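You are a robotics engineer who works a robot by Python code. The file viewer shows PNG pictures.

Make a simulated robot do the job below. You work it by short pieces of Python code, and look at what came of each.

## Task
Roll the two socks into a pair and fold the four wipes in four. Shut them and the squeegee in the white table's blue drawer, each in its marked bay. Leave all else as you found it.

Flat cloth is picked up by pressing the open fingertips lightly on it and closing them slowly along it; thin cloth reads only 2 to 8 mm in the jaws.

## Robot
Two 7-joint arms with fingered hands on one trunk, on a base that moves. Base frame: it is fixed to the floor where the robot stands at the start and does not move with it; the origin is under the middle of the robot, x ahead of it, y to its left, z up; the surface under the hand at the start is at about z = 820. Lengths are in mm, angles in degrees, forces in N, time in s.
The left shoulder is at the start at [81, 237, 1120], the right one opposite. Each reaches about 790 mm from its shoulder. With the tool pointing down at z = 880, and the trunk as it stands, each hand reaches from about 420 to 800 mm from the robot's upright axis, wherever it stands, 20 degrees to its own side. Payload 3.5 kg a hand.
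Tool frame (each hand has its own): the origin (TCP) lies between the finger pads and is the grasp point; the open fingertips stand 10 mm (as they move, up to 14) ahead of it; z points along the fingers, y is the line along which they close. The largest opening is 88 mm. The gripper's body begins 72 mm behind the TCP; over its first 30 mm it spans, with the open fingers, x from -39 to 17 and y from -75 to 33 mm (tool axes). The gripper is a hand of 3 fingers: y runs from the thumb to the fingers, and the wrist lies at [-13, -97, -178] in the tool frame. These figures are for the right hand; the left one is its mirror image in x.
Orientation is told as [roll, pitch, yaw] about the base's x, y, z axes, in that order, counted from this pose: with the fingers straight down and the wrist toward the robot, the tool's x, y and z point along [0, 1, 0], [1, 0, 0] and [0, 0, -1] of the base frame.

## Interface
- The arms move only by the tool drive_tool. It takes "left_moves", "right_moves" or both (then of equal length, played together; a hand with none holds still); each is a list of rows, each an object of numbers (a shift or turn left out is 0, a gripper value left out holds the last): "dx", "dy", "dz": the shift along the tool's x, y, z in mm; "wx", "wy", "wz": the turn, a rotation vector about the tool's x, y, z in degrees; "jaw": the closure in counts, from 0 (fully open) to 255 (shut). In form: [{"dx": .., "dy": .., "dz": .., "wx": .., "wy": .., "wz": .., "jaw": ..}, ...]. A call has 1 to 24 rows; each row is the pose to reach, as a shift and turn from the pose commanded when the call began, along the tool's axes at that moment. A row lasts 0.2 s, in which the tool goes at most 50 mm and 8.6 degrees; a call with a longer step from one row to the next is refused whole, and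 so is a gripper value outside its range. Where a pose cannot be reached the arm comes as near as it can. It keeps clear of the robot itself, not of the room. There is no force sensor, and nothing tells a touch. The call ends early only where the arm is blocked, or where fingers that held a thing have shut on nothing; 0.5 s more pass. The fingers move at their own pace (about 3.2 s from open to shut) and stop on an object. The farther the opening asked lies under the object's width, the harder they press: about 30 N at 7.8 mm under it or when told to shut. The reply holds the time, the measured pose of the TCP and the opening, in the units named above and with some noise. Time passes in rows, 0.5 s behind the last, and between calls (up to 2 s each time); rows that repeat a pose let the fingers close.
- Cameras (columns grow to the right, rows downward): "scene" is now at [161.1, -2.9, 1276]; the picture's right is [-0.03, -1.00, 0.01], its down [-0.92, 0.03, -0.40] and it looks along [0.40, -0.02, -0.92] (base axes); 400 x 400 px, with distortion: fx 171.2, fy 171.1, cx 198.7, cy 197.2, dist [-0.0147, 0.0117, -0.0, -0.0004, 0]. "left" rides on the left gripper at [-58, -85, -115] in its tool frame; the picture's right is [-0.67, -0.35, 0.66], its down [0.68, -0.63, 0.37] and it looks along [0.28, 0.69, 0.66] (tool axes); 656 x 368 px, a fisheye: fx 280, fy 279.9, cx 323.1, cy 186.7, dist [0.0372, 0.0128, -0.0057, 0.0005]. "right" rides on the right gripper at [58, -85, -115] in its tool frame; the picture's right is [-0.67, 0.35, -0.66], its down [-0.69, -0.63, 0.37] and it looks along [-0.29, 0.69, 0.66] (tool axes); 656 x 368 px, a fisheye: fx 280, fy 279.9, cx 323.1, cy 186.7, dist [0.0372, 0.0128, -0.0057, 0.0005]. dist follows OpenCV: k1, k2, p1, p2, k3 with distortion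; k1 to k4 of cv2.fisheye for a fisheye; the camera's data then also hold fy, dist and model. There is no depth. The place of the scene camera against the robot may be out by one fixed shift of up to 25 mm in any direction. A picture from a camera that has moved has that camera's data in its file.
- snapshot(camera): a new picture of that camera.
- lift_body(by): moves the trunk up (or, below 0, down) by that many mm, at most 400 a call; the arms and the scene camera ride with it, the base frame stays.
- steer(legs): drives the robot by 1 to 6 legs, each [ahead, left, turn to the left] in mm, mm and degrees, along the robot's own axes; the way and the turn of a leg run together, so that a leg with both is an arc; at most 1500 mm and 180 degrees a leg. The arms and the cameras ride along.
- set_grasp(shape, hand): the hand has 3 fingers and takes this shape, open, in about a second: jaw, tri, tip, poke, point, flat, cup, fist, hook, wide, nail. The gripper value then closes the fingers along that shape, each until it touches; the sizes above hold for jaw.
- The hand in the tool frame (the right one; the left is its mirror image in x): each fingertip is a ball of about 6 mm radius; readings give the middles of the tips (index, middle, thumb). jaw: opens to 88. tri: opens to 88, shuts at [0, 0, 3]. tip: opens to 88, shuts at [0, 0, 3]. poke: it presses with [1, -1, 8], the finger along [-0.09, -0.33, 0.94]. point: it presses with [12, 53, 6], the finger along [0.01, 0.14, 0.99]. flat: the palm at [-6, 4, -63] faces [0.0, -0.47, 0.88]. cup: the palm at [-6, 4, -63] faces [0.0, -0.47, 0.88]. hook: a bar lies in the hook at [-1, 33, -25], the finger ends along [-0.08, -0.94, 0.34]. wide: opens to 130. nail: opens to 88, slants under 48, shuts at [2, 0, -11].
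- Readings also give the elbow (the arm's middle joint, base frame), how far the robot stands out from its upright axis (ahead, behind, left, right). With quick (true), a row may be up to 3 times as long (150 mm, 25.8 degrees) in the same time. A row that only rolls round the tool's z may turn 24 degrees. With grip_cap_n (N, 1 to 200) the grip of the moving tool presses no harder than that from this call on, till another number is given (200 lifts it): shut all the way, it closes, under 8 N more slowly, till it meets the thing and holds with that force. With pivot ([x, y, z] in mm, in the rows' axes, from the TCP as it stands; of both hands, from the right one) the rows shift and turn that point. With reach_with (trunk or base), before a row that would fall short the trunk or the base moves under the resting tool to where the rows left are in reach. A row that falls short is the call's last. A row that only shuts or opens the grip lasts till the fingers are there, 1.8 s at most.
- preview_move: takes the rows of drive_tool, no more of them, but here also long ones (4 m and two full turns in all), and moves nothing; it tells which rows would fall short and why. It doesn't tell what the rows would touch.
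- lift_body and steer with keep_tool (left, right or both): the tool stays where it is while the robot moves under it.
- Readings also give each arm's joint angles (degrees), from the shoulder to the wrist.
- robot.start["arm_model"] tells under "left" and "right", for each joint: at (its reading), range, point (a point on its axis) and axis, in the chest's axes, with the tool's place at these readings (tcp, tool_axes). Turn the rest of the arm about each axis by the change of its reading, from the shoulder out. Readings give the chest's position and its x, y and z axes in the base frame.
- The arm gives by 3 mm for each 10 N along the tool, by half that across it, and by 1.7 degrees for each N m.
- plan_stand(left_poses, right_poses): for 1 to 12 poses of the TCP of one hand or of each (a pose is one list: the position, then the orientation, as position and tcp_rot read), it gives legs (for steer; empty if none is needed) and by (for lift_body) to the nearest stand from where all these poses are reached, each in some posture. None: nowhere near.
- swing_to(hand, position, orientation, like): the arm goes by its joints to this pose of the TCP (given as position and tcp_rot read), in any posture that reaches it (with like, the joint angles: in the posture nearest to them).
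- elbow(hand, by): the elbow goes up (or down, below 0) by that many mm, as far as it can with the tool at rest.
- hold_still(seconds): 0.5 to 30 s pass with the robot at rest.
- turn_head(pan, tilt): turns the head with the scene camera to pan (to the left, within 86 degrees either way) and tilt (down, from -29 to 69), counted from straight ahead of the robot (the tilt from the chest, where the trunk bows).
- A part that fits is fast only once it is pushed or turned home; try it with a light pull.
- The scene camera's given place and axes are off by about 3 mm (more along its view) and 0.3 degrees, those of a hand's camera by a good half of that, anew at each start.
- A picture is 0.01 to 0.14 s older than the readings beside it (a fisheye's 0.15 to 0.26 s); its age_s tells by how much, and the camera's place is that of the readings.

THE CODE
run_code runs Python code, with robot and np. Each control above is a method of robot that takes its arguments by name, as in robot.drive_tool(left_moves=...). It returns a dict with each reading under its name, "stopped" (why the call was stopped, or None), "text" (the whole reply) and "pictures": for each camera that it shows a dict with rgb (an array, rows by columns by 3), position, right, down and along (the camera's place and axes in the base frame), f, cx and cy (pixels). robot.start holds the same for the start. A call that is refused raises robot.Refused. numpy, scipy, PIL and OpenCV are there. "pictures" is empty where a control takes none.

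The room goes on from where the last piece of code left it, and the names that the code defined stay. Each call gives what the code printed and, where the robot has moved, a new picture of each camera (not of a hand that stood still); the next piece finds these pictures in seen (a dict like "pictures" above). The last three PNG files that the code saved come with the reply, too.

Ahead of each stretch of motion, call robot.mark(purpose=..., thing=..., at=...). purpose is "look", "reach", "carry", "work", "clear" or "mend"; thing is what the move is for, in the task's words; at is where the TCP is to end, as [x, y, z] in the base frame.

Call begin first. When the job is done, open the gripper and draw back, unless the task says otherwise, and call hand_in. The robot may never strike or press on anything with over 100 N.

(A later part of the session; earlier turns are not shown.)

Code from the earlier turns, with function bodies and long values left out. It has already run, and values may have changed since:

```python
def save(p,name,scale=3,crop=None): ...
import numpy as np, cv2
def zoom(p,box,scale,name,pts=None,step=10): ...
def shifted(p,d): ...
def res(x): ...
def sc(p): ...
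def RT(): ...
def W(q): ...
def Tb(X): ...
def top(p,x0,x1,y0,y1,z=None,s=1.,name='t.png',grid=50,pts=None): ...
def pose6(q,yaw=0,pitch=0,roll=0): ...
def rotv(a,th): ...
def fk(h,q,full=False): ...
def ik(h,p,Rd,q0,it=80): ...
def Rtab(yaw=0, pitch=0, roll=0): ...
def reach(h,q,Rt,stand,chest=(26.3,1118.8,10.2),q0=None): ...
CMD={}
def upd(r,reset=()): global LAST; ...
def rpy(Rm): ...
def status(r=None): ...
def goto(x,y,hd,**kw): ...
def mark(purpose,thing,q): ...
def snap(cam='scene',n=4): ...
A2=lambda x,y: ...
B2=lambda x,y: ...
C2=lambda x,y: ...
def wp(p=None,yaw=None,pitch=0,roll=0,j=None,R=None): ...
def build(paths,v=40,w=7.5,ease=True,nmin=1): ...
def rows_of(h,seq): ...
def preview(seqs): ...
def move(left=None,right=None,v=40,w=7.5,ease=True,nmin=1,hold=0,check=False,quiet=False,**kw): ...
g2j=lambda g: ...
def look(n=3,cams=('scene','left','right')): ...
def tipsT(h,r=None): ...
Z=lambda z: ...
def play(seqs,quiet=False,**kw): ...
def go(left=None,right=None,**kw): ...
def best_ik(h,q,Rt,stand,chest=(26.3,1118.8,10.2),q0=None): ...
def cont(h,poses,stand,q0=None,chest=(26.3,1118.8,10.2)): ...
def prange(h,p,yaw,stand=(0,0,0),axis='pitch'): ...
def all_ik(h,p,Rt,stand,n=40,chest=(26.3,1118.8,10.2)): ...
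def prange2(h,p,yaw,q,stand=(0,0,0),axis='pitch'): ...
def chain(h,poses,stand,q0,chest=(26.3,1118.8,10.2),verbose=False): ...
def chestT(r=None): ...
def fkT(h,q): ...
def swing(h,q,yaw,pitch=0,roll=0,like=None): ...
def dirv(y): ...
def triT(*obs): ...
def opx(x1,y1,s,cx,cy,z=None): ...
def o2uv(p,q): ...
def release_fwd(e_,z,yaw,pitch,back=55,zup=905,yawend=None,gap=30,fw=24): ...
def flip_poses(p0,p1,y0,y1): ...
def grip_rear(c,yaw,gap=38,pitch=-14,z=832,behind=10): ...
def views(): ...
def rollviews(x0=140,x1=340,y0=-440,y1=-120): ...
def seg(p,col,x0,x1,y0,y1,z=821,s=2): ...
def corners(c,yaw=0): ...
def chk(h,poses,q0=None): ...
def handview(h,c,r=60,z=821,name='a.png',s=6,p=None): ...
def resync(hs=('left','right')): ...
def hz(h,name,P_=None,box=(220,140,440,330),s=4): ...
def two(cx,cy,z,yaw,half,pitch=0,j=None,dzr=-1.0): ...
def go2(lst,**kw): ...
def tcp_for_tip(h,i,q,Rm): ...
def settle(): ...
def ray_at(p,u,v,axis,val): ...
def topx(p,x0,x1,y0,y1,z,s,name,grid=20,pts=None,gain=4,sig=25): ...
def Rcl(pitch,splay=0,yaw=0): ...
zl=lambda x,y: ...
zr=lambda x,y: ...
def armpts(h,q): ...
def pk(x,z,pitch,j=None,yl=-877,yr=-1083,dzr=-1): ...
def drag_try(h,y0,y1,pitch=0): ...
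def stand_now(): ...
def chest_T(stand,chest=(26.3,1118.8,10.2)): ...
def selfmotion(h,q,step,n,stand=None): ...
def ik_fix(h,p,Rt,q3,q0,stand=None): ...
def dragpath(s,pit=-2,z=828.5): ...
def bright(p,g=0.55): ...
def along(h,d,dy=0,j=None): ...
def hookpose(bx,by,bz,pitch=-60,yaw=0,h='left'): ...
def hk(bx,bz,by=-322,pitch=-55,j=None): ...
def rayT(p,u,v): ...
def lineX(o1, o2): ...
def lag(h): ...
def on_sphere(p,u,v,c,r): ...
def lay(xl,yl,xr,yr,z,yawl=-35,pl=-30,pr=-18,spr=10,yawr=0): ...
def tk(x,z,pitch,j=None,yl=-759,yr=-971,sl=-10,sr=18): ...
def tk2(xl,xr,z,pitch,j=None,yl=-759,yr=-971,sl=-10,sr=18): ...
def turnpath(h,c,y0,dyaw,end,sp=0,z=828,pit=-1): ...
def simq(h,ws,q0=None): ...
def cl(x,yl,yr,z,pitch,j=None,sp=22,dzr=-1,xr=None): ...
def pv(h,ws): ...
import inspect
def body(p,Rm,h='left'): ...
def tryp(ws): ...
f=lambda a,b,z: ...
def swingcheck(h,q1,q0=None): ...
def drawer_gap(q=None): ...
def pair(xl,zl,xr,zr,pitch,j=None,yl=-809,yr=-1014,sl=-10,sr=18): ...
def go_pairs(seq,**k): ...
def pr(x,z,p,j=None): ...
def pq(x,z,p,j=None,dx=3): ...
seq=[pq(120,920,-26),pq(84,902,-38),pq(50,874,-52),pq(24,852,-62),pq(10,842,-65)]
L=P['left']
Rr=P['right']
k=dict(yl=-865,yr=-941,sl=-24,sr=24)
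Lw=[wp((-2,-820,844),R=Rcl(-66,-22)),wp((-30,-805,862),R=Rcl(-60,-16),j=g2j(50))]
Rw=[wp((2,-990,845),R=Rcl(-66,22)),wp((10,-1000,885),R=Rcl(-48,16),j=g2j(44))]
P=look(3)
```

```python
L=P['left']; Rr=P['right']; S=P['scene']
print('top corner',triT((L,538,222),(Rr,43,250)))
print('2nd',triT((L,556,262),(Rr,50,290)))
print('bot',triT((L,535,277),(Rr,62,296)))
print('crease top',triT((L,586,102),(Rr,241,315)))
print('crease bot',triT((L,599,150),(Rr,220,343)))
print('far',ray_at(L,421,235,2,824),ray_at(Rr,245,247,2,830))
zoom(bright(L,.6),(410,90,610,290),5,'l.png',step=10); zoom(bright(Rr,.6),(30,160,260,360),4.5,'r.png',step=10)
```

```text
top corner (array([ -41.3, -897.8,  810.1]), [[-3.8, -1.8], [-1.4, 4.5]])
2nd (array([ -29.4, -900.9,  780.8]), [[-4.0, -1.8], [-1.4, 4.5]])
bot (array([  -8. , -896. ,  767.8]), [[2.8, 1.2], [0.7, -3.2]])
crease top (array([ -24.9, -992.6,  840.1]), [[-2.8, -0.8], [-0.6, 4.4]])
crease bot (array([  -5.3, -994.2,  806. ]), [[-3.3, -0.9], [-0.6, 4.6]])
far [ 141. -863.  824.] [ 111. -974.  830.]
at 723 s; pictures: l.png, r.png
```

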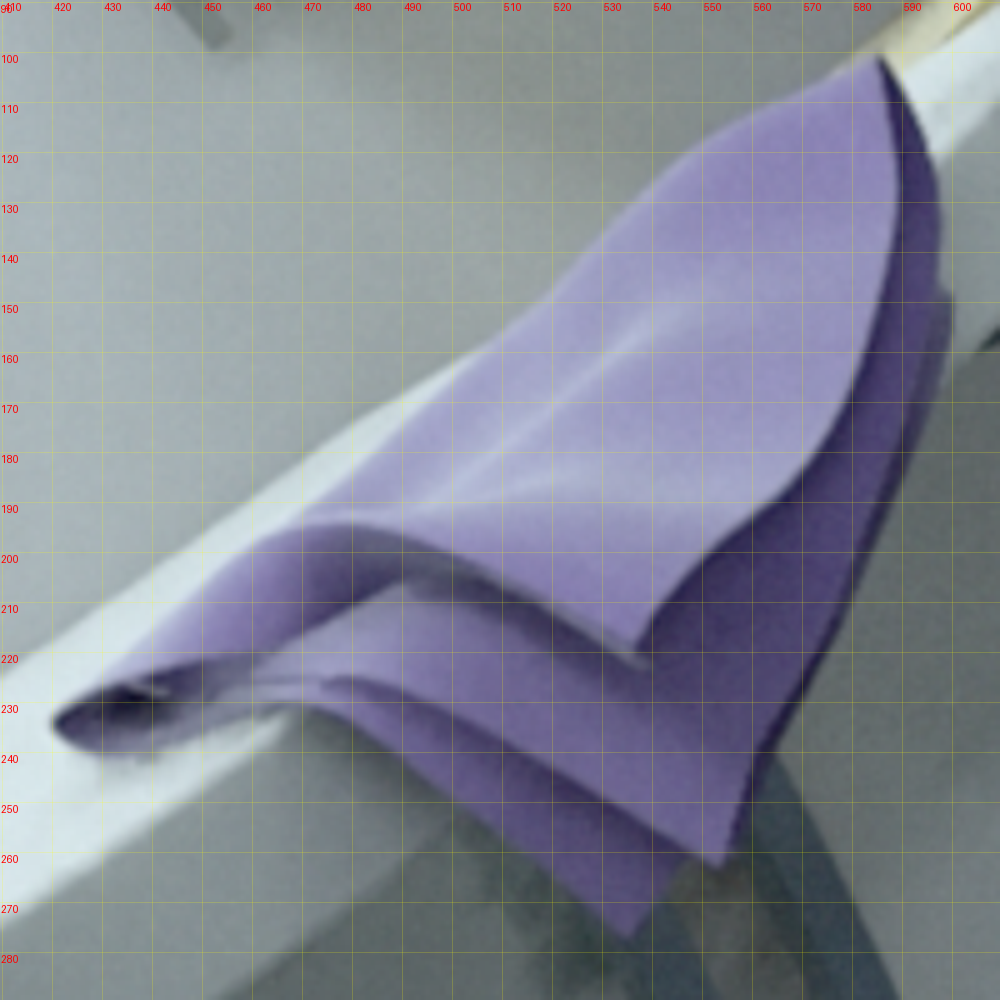

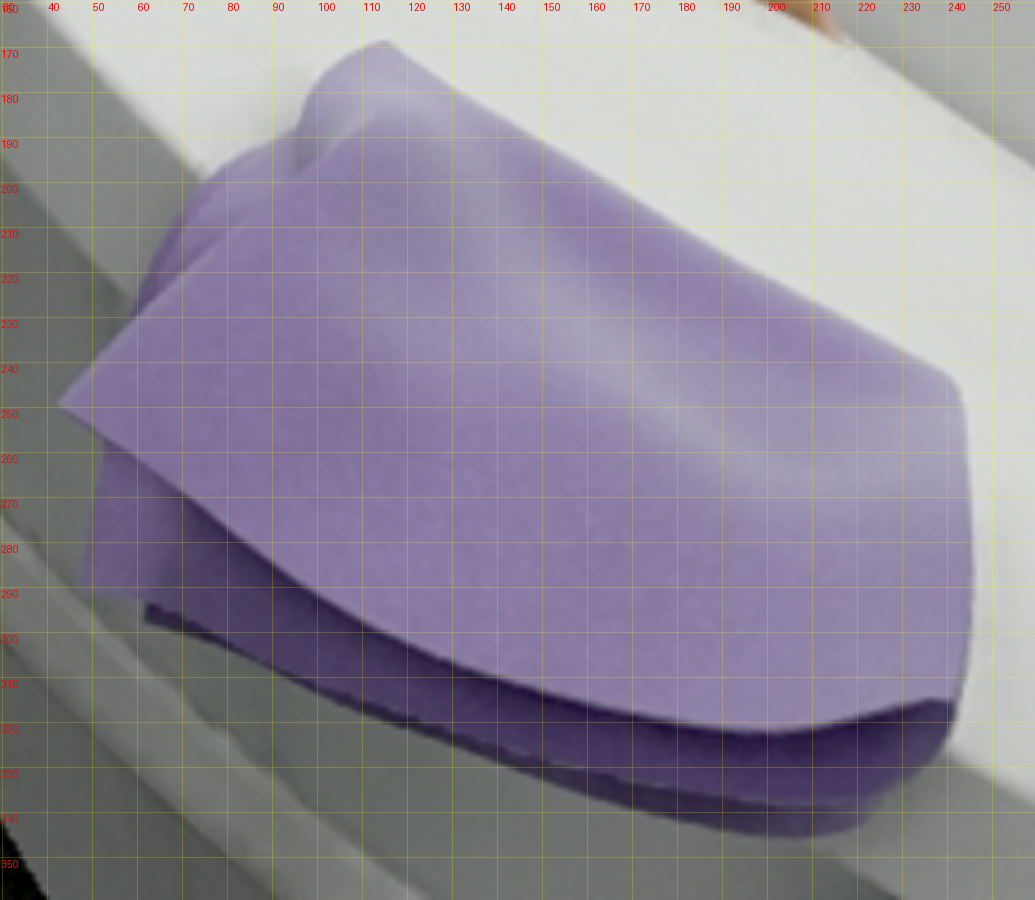

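```python
P=look(2); L=P['left']; Rr=P['right']; S=P['scene']
zoom(bright(L,.6),(400,80,620,310),4.4,'l.png',step=10); zoom(bright(Rr,.6),(20,150,270,368),4.2,'r.png',step=10); save(S,'s.png',2)
```

```text
at 723 s; pictures: l.png, r.png, s.png
```

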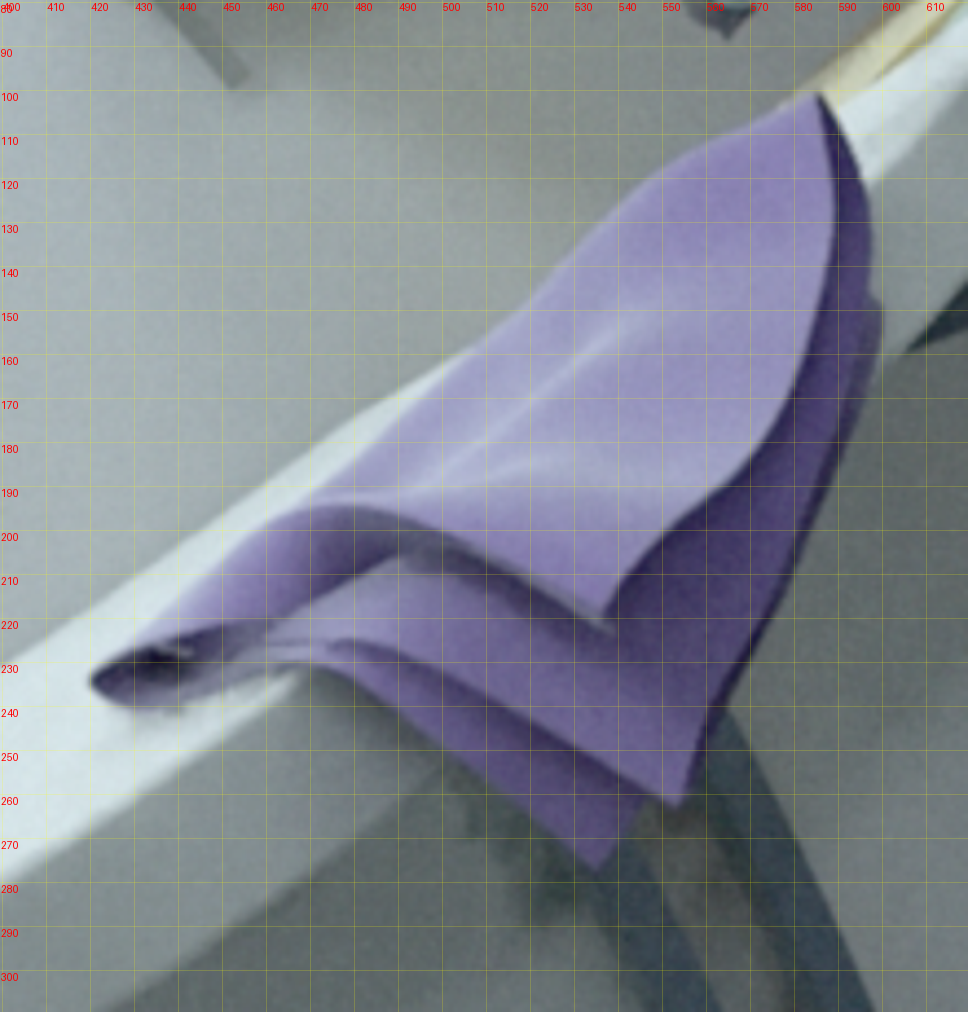

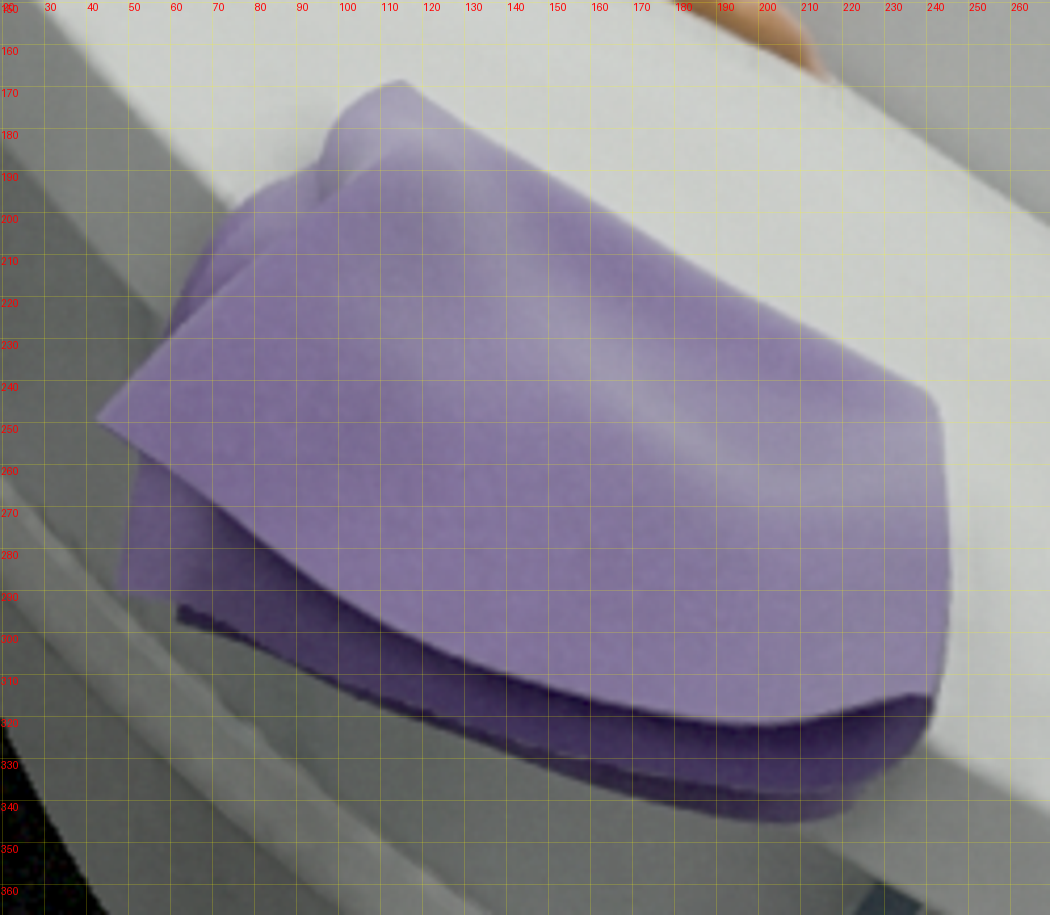

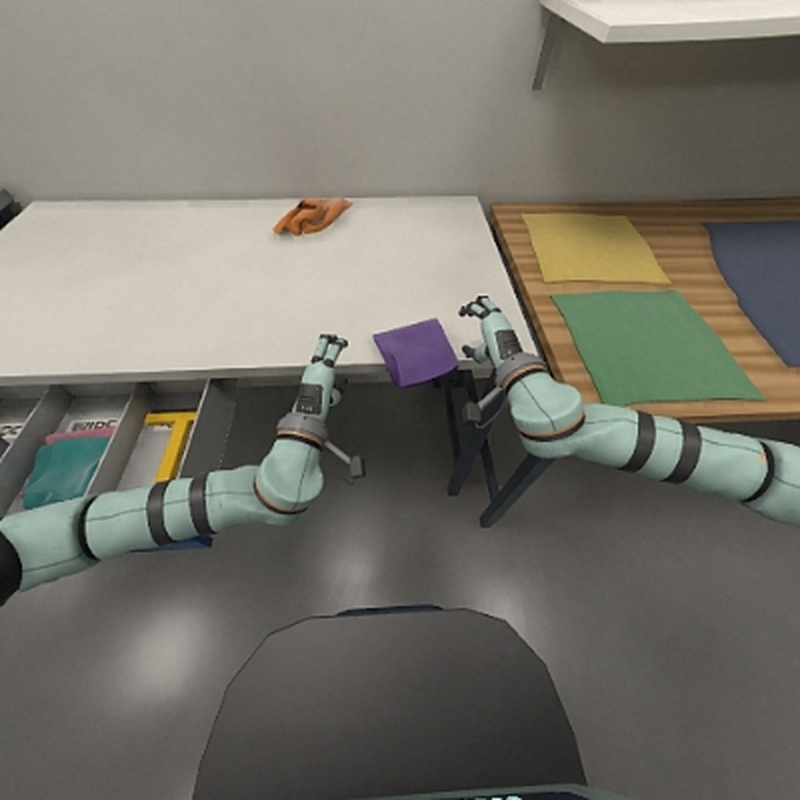

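```python
print(triT((L,574,215),(Rr,135,327)),triT((L,577,175),(Rr,125,305)))
for yw in (17,12,6,0):
    ws=[wp((-75,-880,850),yw*.5,-62,j=g2j(68)),wp((-68,-958,820),yw,-70,j=g2j(68)),wp((-50,-954,808),yw,-72),wp((1,-940,808),yw,-72)]
    s=simq('left',ws); print(yw,pv('left',ws)[:100],s,drawer_gap(simq('left',ws[:1])[2]),drawer_gap(simq('left',ws[:3])[2]),drawer_gap(s[2]))
```

```text
(array([  -2.7, -946.7,  781.5]), [[0.4, 0.1], [0.1, -0.5]]) (array([ -30. , -944.4,  810.8]), [[-2.7, -0.9], [-0.8, 3.6]])
17 every row is in reach (np.float64(0.2), 82, array([  49.,  -15.,  -61.,   39.,  -49., -106.,  146.])) (113, [-341.0, -613.0, 845.0]) (215, [-348.0, -749.0, 871.0]) (218, [-322.0, -756.0, 890.0])
12 every row is in reach (np.float64(0.2), 81, array([  48.,  -10.,  -65.,   48.,  -49., -103.,  143.])) (108, [-340.0, -602.0, 846.0]) (190, [-344.0, -725.0, 862.0]) (193, [-316.0, -732.0, 882.0])
6 every row is in reach (np.float64(0.1), 81, array([ 47.,  -4., -69.,  55., -49., -98., 141.])) (103, [-335.0, -593.0, 850.0]) (166, [-333.0, -701.0, 860.0]) (163, [-311.0, -702.0, 874.0])
0 every row is in reach (np.float64(0.1), 80, array([ 48.,   1., -72.,  61., -50., -93., 140.])) (98, [-329.0, -584.0, 854.0]) (143, [-328.0, -676.0, 857.0]) (142, [-300.0, -678.0, 875.0])
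at 723 s; pictures: scene
```

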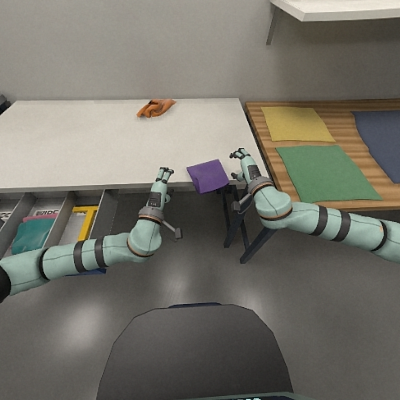

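```python
mark('reach','purple wipe',(-16,-936,825))
yw=15
Lw=[wp((-75,-870,850),6,-62,j=g2j(68)),wp((-72,-950,818),yw,-70,j=g2j(68)),wp((-48,-948,806),yw,-72),wp((9,-935,806),yw,-72)]
Rw=[wp((30,-1040,915),R=Rcl(-40,10)),wp((60,-1050,950),R=Rcl(-32,4)),wp((70,-1050,965),R=Rcl(-30,0)),wp((70,-1050,970),R=Rcl(-30,0))]
r=go(left=Lw[:3],right=Rw[:3],v=28,quiet=True)
r=go(left=Lw[3:],v=16)
print(drawer_gap(),tipsT('left'),lag('left'))
P=look(2); save(bright(P['left'],.55),'l.png',1.6)
```

```text
t 726.9 stopped None stand [-554. -868.] 0.2 chest z 1117.4
  left [  10.2 -935.8  805.9] cmd [   9. -935.  806.] rpy [  0.5 -71.9  14.6] gap 67.7 [[-4.8, 39.3, 2.5], [8.5, 38.8, 3.1], [-0.1, -41.1, 2.5]] q [57, -10, -78, 43, -24, -115, 152]
  right [   70.3 -1053.3   963.6] cmd [   70. -1050.   965.] rpy [ -0.2 -29.9   0.3] gap 42.2 [[6.2, 27.5, 4.4], [-10.4, 28.0, 3.9], [-0.6, -29.4, 1.9]] q [68, 62, -56, 113, 38, -79, 99]
(206, [-291.0, -742.0, 905.0]) [[ 2.55892340e+01 -9.36689899e+02  8.42465593e+02]
 [ 2.25303125e+01 -9.23738003e+02  8.41839995e+02]
 [ 1.95014695e-01 -9.38447952e+02  7.66056871e+02]] [ 1.2 -0.8 -0.1]
at 727 s; pictures: scene, right, left, l.png
```

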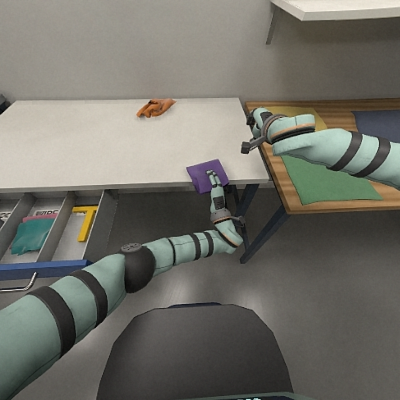

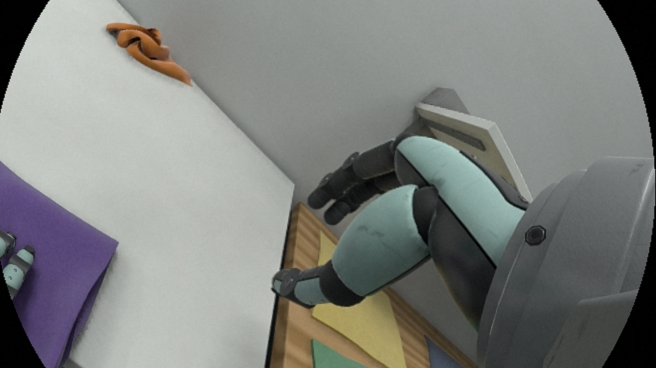

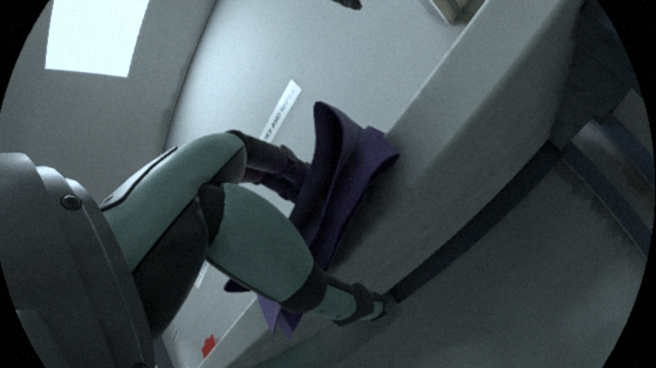

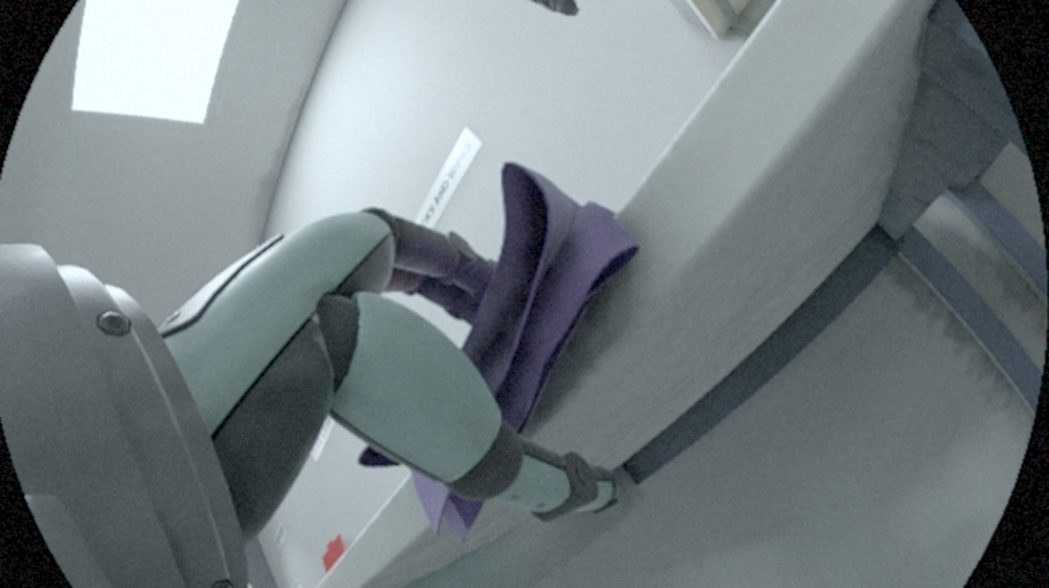

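```python
r=go(left=[wp((3,-935,814),yw,-72,j=g2j(50))],hold=1,grip_cap_n=14,quiet=True); print(tipsT('left')[2],lag('left'))
r=go(left=[wp((-4,-936,820),yw,-72,j=g2j(30))],hold=1,grip_cap_n=14,quiet=True); print(tipsT('left')[2],lag('left'))
r=go(left=[wp((-12,-937,826),yw,-72,j=255)],hold=2,grip_cap_n=14)
P=look(2); save(bright(P['left'],.55),'l.png',1.6); zoom(bright(P['scene'],.7),(170,140,260,220),10,'s.png',step=0)
```

```text
[  -3.82203098 -937.22725116  783.85224281] [ 0.9 -1.1 -0.6]
[  -8.03024155 -937.5982308   797.86840916] [ 0.9 -0.8 -0.6]
t 733.4 stopped None stand [-554. -868.] 0.2 chest z 1117.2
  left [ -11.4 -938.3  825.8] cmd [ -12. -937.  826.] rpy [  0.4 -72.   14.7] gap 0.0 [[-6.2, 4.4, 3.9], [8.0, 4.3, 3.2], [-0.9, -7.4, 4.2]] q [56, -6, -79, 56, -21, -122, 148]
  right [   70.3 -1053.3   963.9] cmd [   70. -1050.   965.] rpy [ -0.2 -29.9   0.3] gap 42.2 [[6.2, 27.5, 4.4], [-10.4, 28.0, 3.9], [-0.6, -29.4, 1.9]] q [68, 62, -56, 113, 39, -79, 99]
at 733 s; pictures: scene, left, l.png, s.png
```

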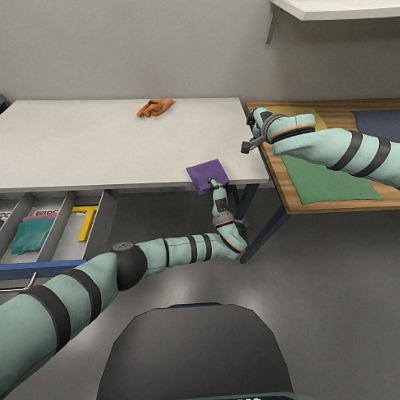

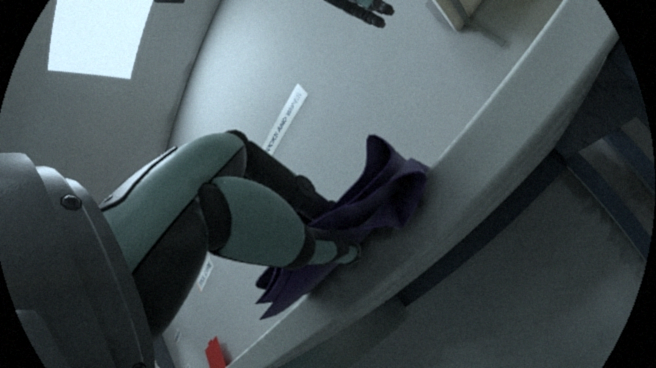

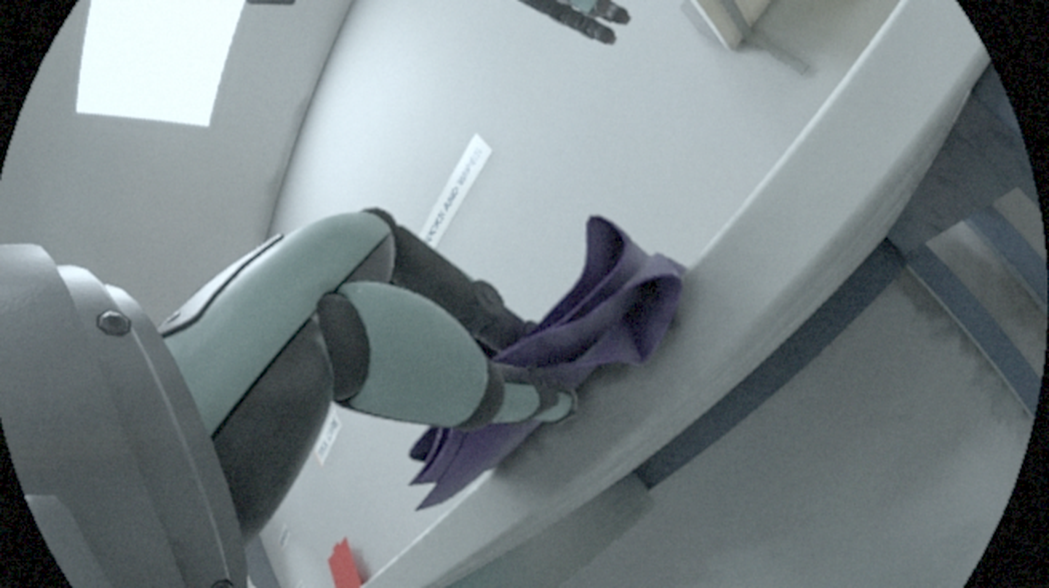

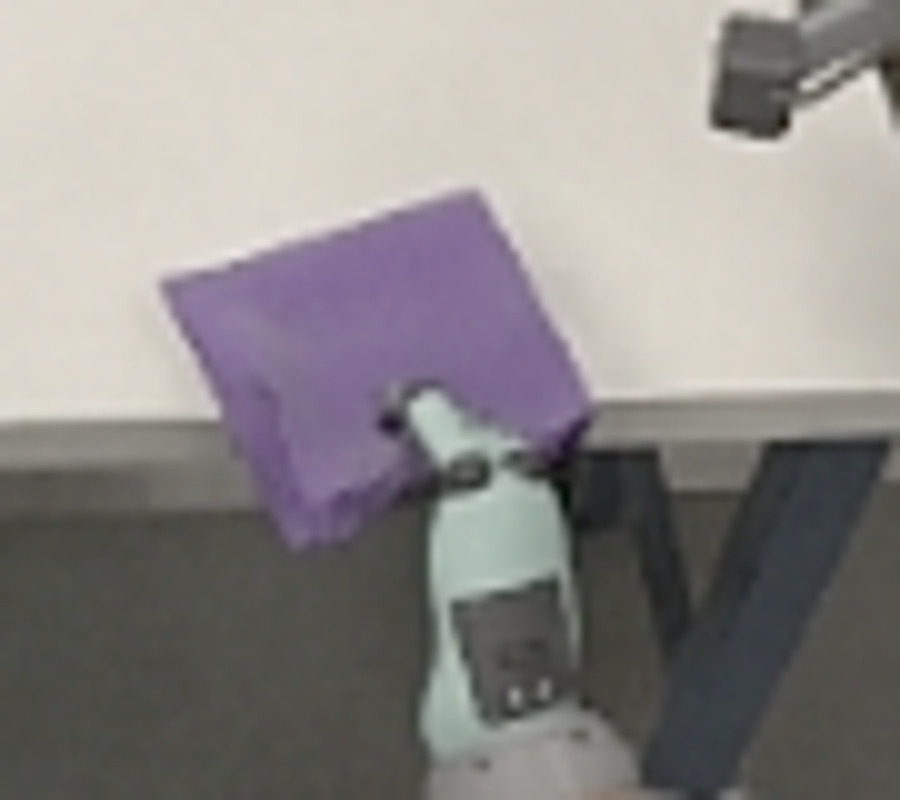

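```python
mark('carry','purple wipe',(-115,-307,731))
r=go(left=[wp((2,-930,850),yw,-64),wp((40,-880,930),6,-46),wp((45,-800,965),0,-36)],v=26)
P=look(2); save(bright(P['left'],.6),'l.png',1.6); save(bright(P['right'],.6),'r.png',1.6); zoom(bright(P['scene'],.7),(120,90,220,190),9,'s.png',step=0)
```

```text
t 735.9 stopped None stand [-554. -868.] 0.2 chest z 1117.7
  left [  46.2 -800.5  964.1] cmd [  45. -800.  965.] rpy [  0.2 -35.9  -0.4] gap 0.0 [[-6.2, 4.4, 3.9], [6.7, 4.9, 4.4], [-0.9, -7.4, 4.2]] q [66, 38, -55, 113, 30, -101, 106]
  right [   70.4 -1052.9   964. ] cmd [   70. -1050.   965.] rpy [ -0.2 -29.9   0.3] gap 42.2 [[6.2, 27.5, 4.4], [-10.4, 28.0, 3.9], [-0.6, -29.4, 1.9]] q [67, 62, -56, 114, 38, -79, 99]
at 736 s; pictures: scene, left, l.png, r.png, s.png
```

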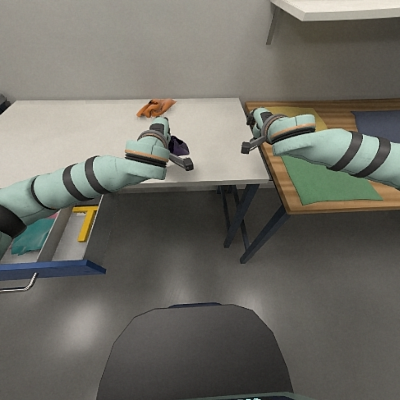

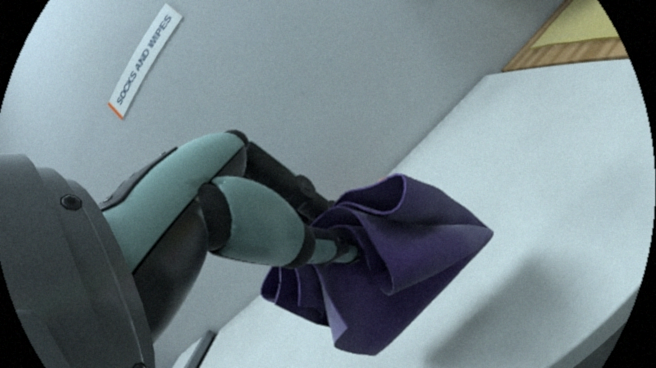

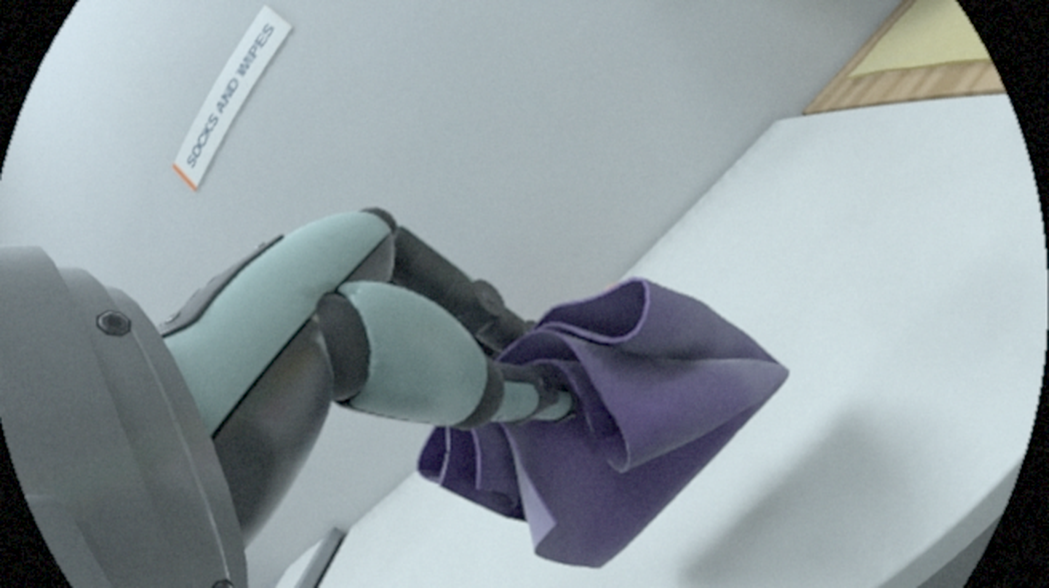

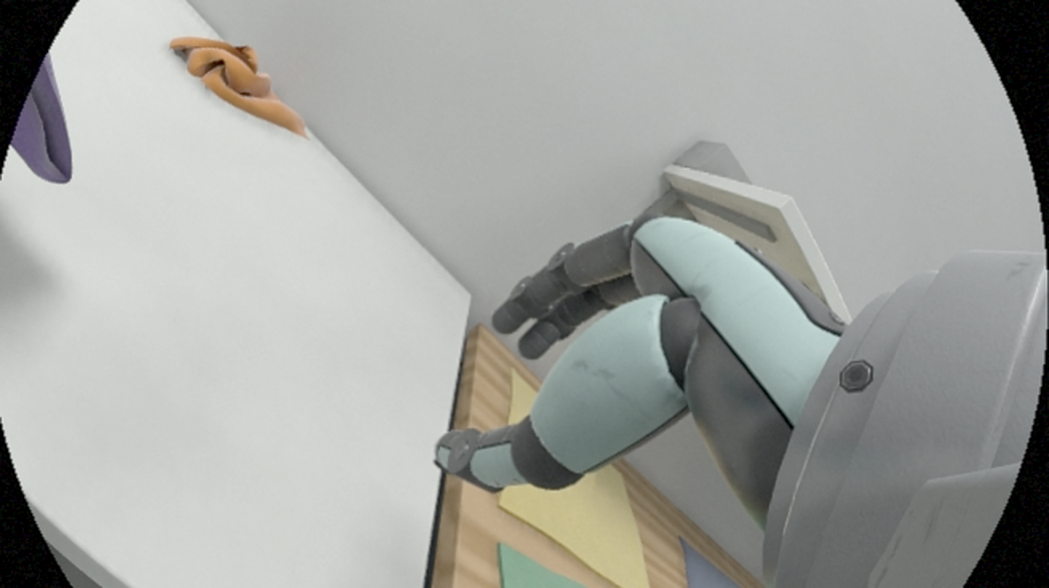

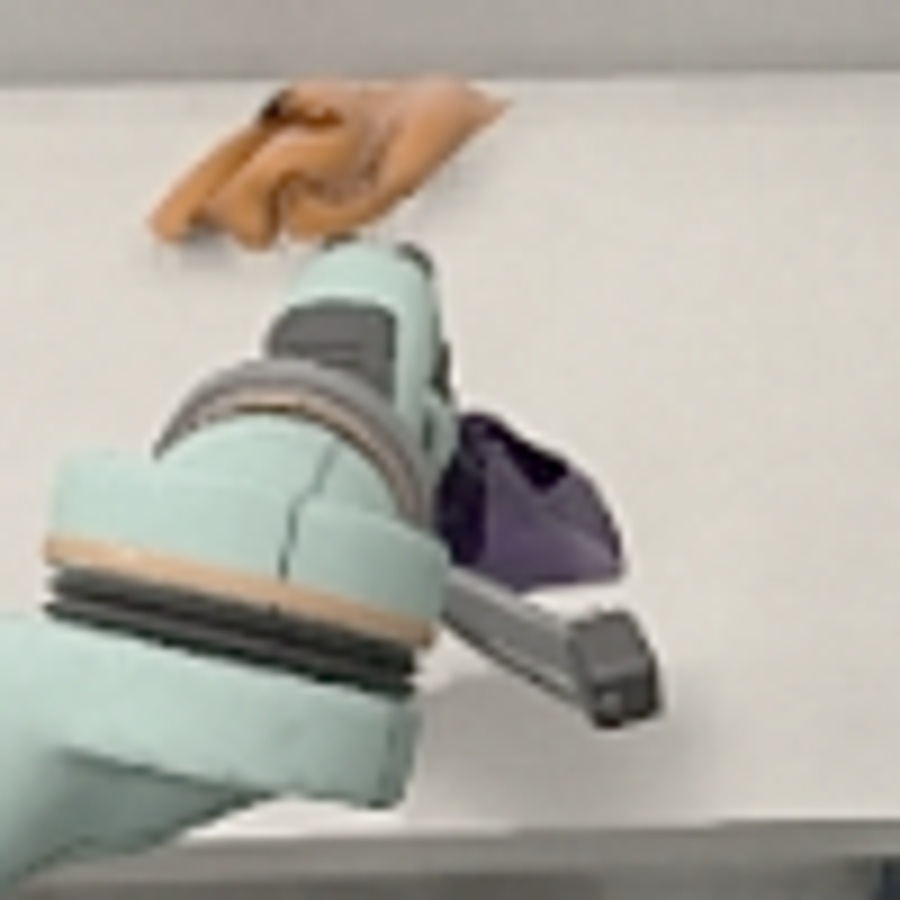

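```python
ws=[wp((-20,-620,965),0,-32),wp((-65,-450,940),0,-28),wp((-62,-312,862),0,-26)]
print(pv('left',ws),drawer_gap(simq('left',ws)[2]))
r=go(left=ws,v=34)
print(drawer_gap())
P=look(3); save(bright(P['left'],.6),'l.png',1.6); zoom(bright(P['scene'],.6),(0,150,130,290),7,'s.png',step=0)
top(bright(P['left'],.6),-250,20,-420,-200,z=706,s=3.5,name='t.png',grid=20)
```

```text
every row is in reach (163, [-472.0, -322.0, 1121.0])
t 740.6 stopped None stand [-554. -868.] 0.2 chest z 1117.4
  left [ -60.  -311.7  860.6] cmd [ -62. -312.  862.] rpy [ -0.2 -25.9   0.2] gap 0.0 [[-6.2, 4.4, 3.9], [6.7, 4.9, 4.4], [-0.9, -7.4, 4.2]] q [-8, 97, -15, 95, -71, -7, 170]
  right [   70.5 -1051.2   964.3] cmd [   70. -1050.   965.] rpy [ -0.3 -29.9   0.4] gap 42.2 [[6.2, 27.5, 4.4], [-10.4, 28.0, 3.9], [-0.6, -29.4, 1.9]] q [68, 62, -57, 113, 38, -78, 100]
(165, [-470.0, -322.0, 1133.0])
at 742 s; pictures: scene, left, l.png, s.png, t.png
```

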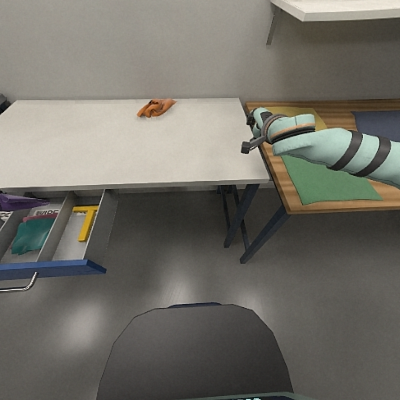

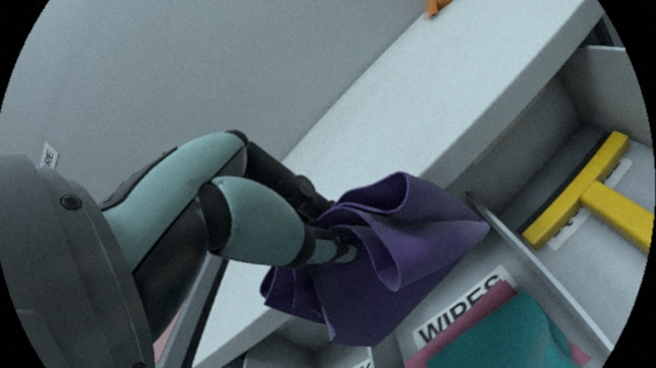

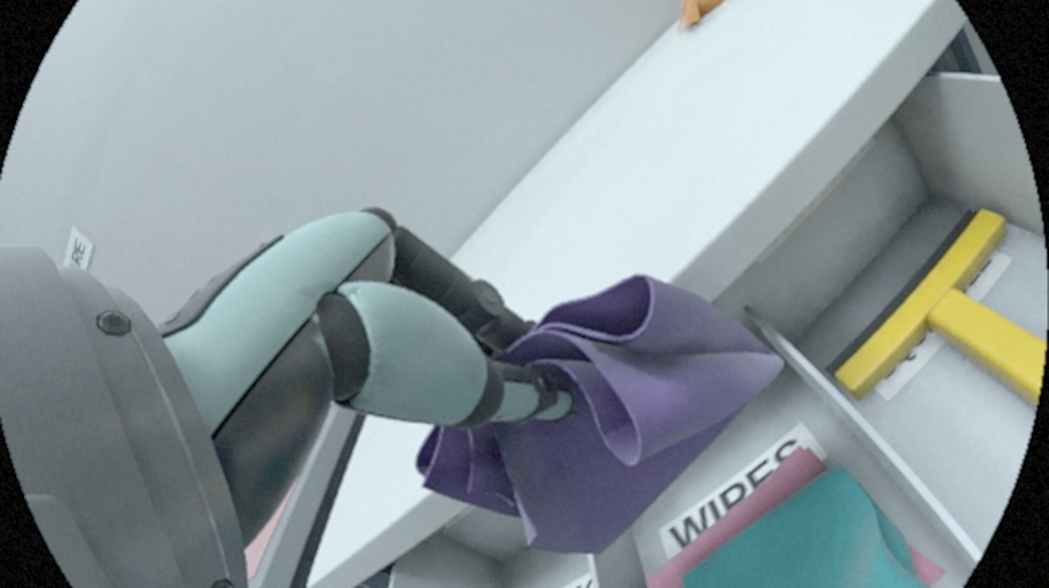

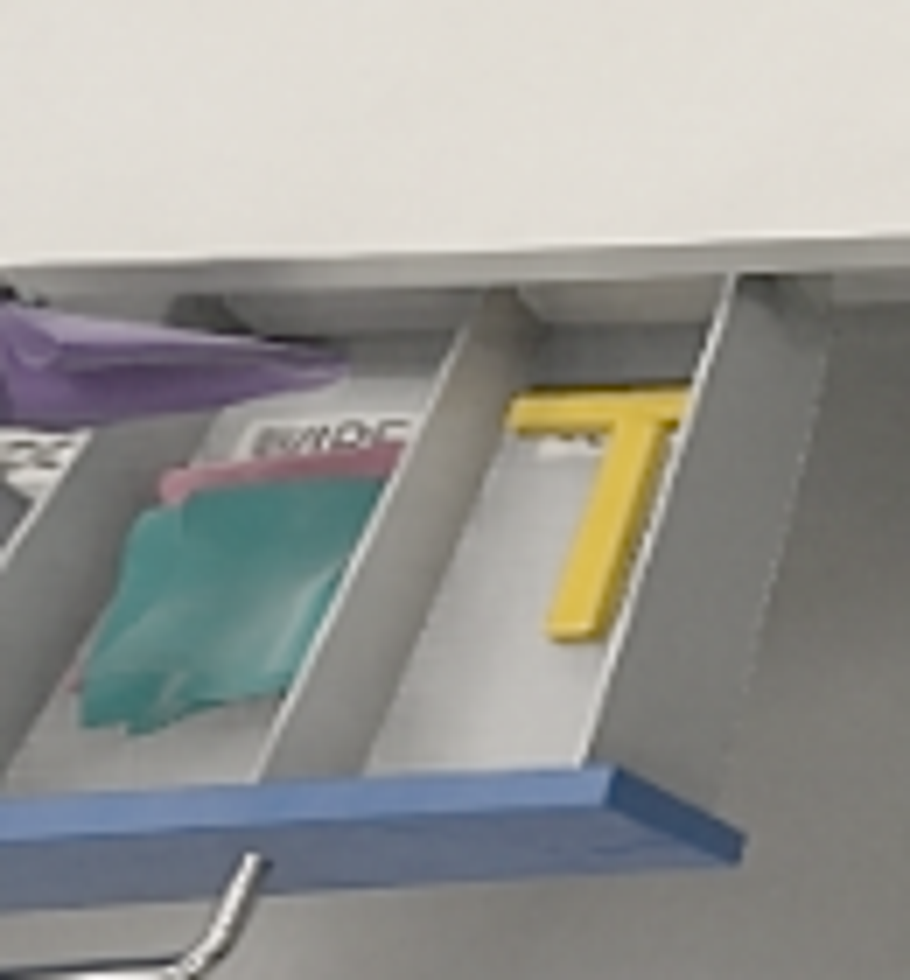

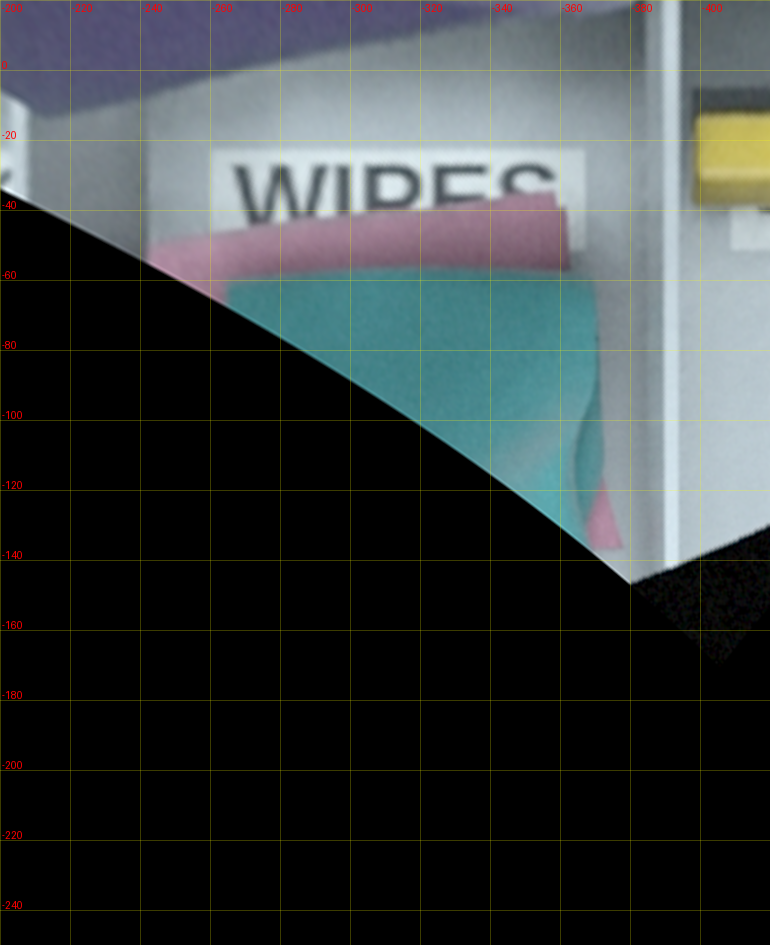

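```python
L=P['left'];S=P['scene']
X,_=triT((L,489,228),(S,49.5,202.5)); print(X,_)
d=np.linalg.norm(X-CMD['left'][0]); print(d)
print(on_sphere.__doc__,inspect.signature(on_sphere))
for u,v in[(372,346),(330,342)]:
    print([ray_at(L,u,v,2,z).tolist() for z in(765,775,785)])
ws=[wp((-66,-309,820),0,-26),wp((-74,-309,798),0,-26),wp((-100,-309,778),0,-22),wp((-122,-309,755),0,-16),wp((-132,-309,732),0,-10)]
print(pv('left',ws),simq('left',ws),drawer_gap(simq('left',ws)[2]))
```

```text
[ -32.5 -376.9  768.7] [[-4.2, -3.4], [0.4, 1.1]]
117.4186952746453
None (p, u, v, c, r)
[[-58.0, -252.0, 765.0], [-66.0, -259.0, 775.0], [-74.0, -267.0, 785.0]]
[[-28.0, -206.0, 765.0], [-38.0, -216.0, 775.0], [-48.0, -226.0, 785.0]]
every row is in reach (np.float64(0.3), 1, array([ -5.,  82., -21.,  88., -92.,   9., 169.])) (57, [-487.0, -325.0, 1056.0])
at 742 s; pictures: scene
```

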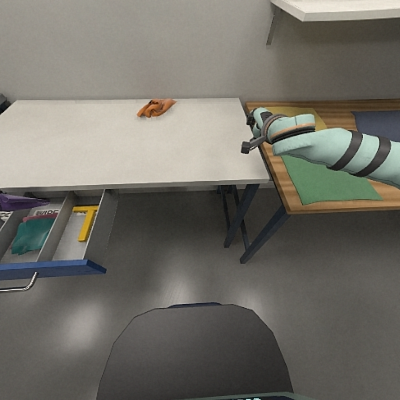

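```python
yw=-7
ws=[wp((-56,-305,822),yw,-27),wp((-60,-304,794),yw,-27),wp((-88,-303,780),yw,-24),wp((-113,-302,758),yw,-17),wp((-128,-301,734),yw,-10)]
print(pv('left',ws),simq('left',ws))
r=go(left=ws,v=14)
print(drawer_gap(),lag('left'))
P=look(3); save(bright(P['left'],.55),'l.png',1.6); zoom(bright(P['scene'],.6),(0,170,110,280),8,'s.png',step=0)
```

```text
every row is in reach (np.float64(0.0), 18, array([ -6.,  71.,  -5.,  81., -83.,  28., 134.]))
t 745.4 stopped None stand [-554. -868.] 0.2 chest z 1117.1
  left [-125.6 -301.6  732.6] cmd [-128. -301.  734.] rpy [ -0.2 -10.   -7.2] gap 0.0 [[-6.2, 4.4, 3.9], [6.7, 4.9, 4.4], [-0.9, -7.4, 4.2]] q [-7, 73, -5, 83, -81, 26, 135]
  right [   70.3 -1051.3   964.4] cmd [   70. -1050.   965.] rpy [ -0.3 -29.9   0.4] gap 42.2 [[6.2, 27.5, 4.4], [-10.4, 28.0, 3.9], [-0.6, -29.4, 1.9]] q [68, 62, -57, 113, 39, -78, 100]
(65, [-504.0, -335.0, 1017.0]) [ 2.4 -0.6 -1.4]
at 746 s; pictures: scene, left, l.png, s.png
```

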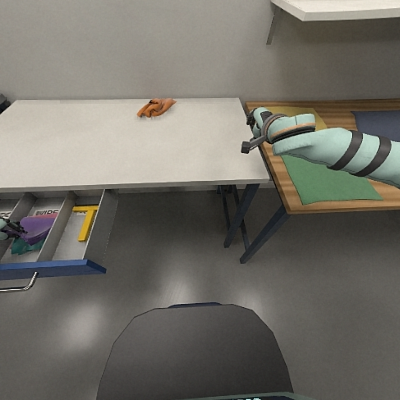

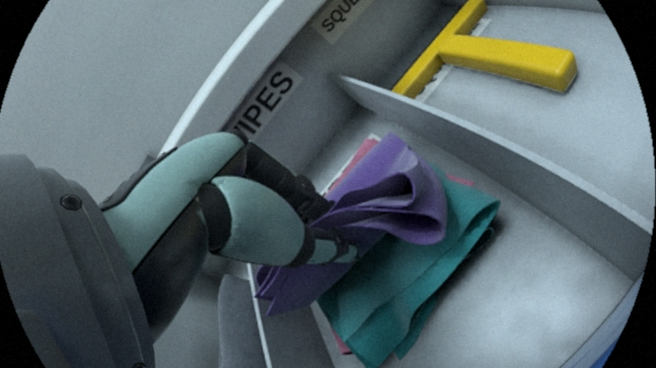

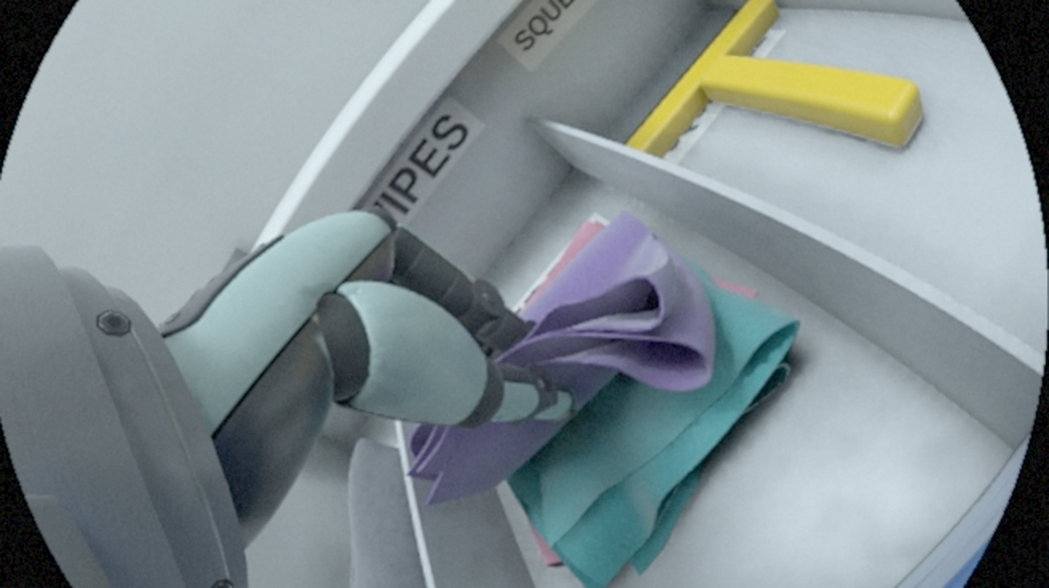

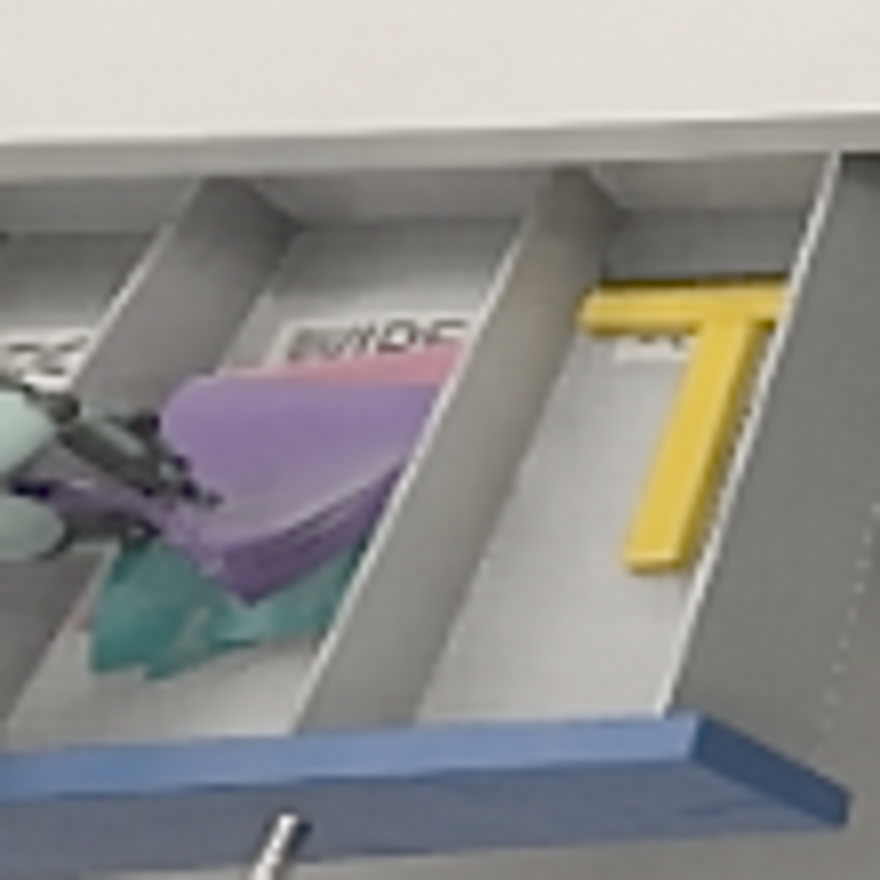

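```python
mark('clear','purple wipe',(-120,-330,880))
r=go(left=[wp((-134,-301,728),yw,-10)],v=8,quiet=True); print(lag('left'))
r=go(left=[wp((-135,-301,733),yw,-10,j=g2j(40))],hold=1,grip_cap_n=200,quiet=True)
r=go(left=[wp((-139,-301,748),yw,-10,j=g2j(76))],hold=1,quiet=True); print(lag('left'))
r=go(left=[wp((-137,-301,800),yw,-10),wp((-125,-305,850),yw,-12)],v=24)
P=look(3); save(bright(P['left'],.55),'l.png',1.6); zoom(bright(P['scene'],.6),(0,170,110,280),8,'s.png',step=0)
top(bright(P['left'],.6),-220,20,-420,-200,z=715,s=3.5,name='t.png',grid=20)
```

```text
[ 2.3 -0.7 -0.9]
[ 2.6 -1.2 -0.9]
t 754.2 stopped None stand [-554. -868.] 0.2 chest z 1118.1
  left [-122.9 -305.8  849.3] cmd [-125. -305.  850.] rpy [  0.  -11.9  -7.1] gap 77.3 [[-5.3, 44.3, 4.0], [8.7, 44.1, 2.9], [0.1, -44.7, 3.2]] q [-26, 86, 15, 95, -78, 26, 147]
  right [   70.3 -1051.3   964.2] cmd [   70. -1050.   965.] rpy [ -0.3 -29.9   0.4] gap 42.2 [[6.2, 27.5, 4.4], [-10.4, 28.0, 3.9], [-0.6, -29.4, 1.9]] q [68, 62, -57, 113, 38, -78, 100]
at 754 s; pictures: scene, left, l.png, s.png, t.png
```

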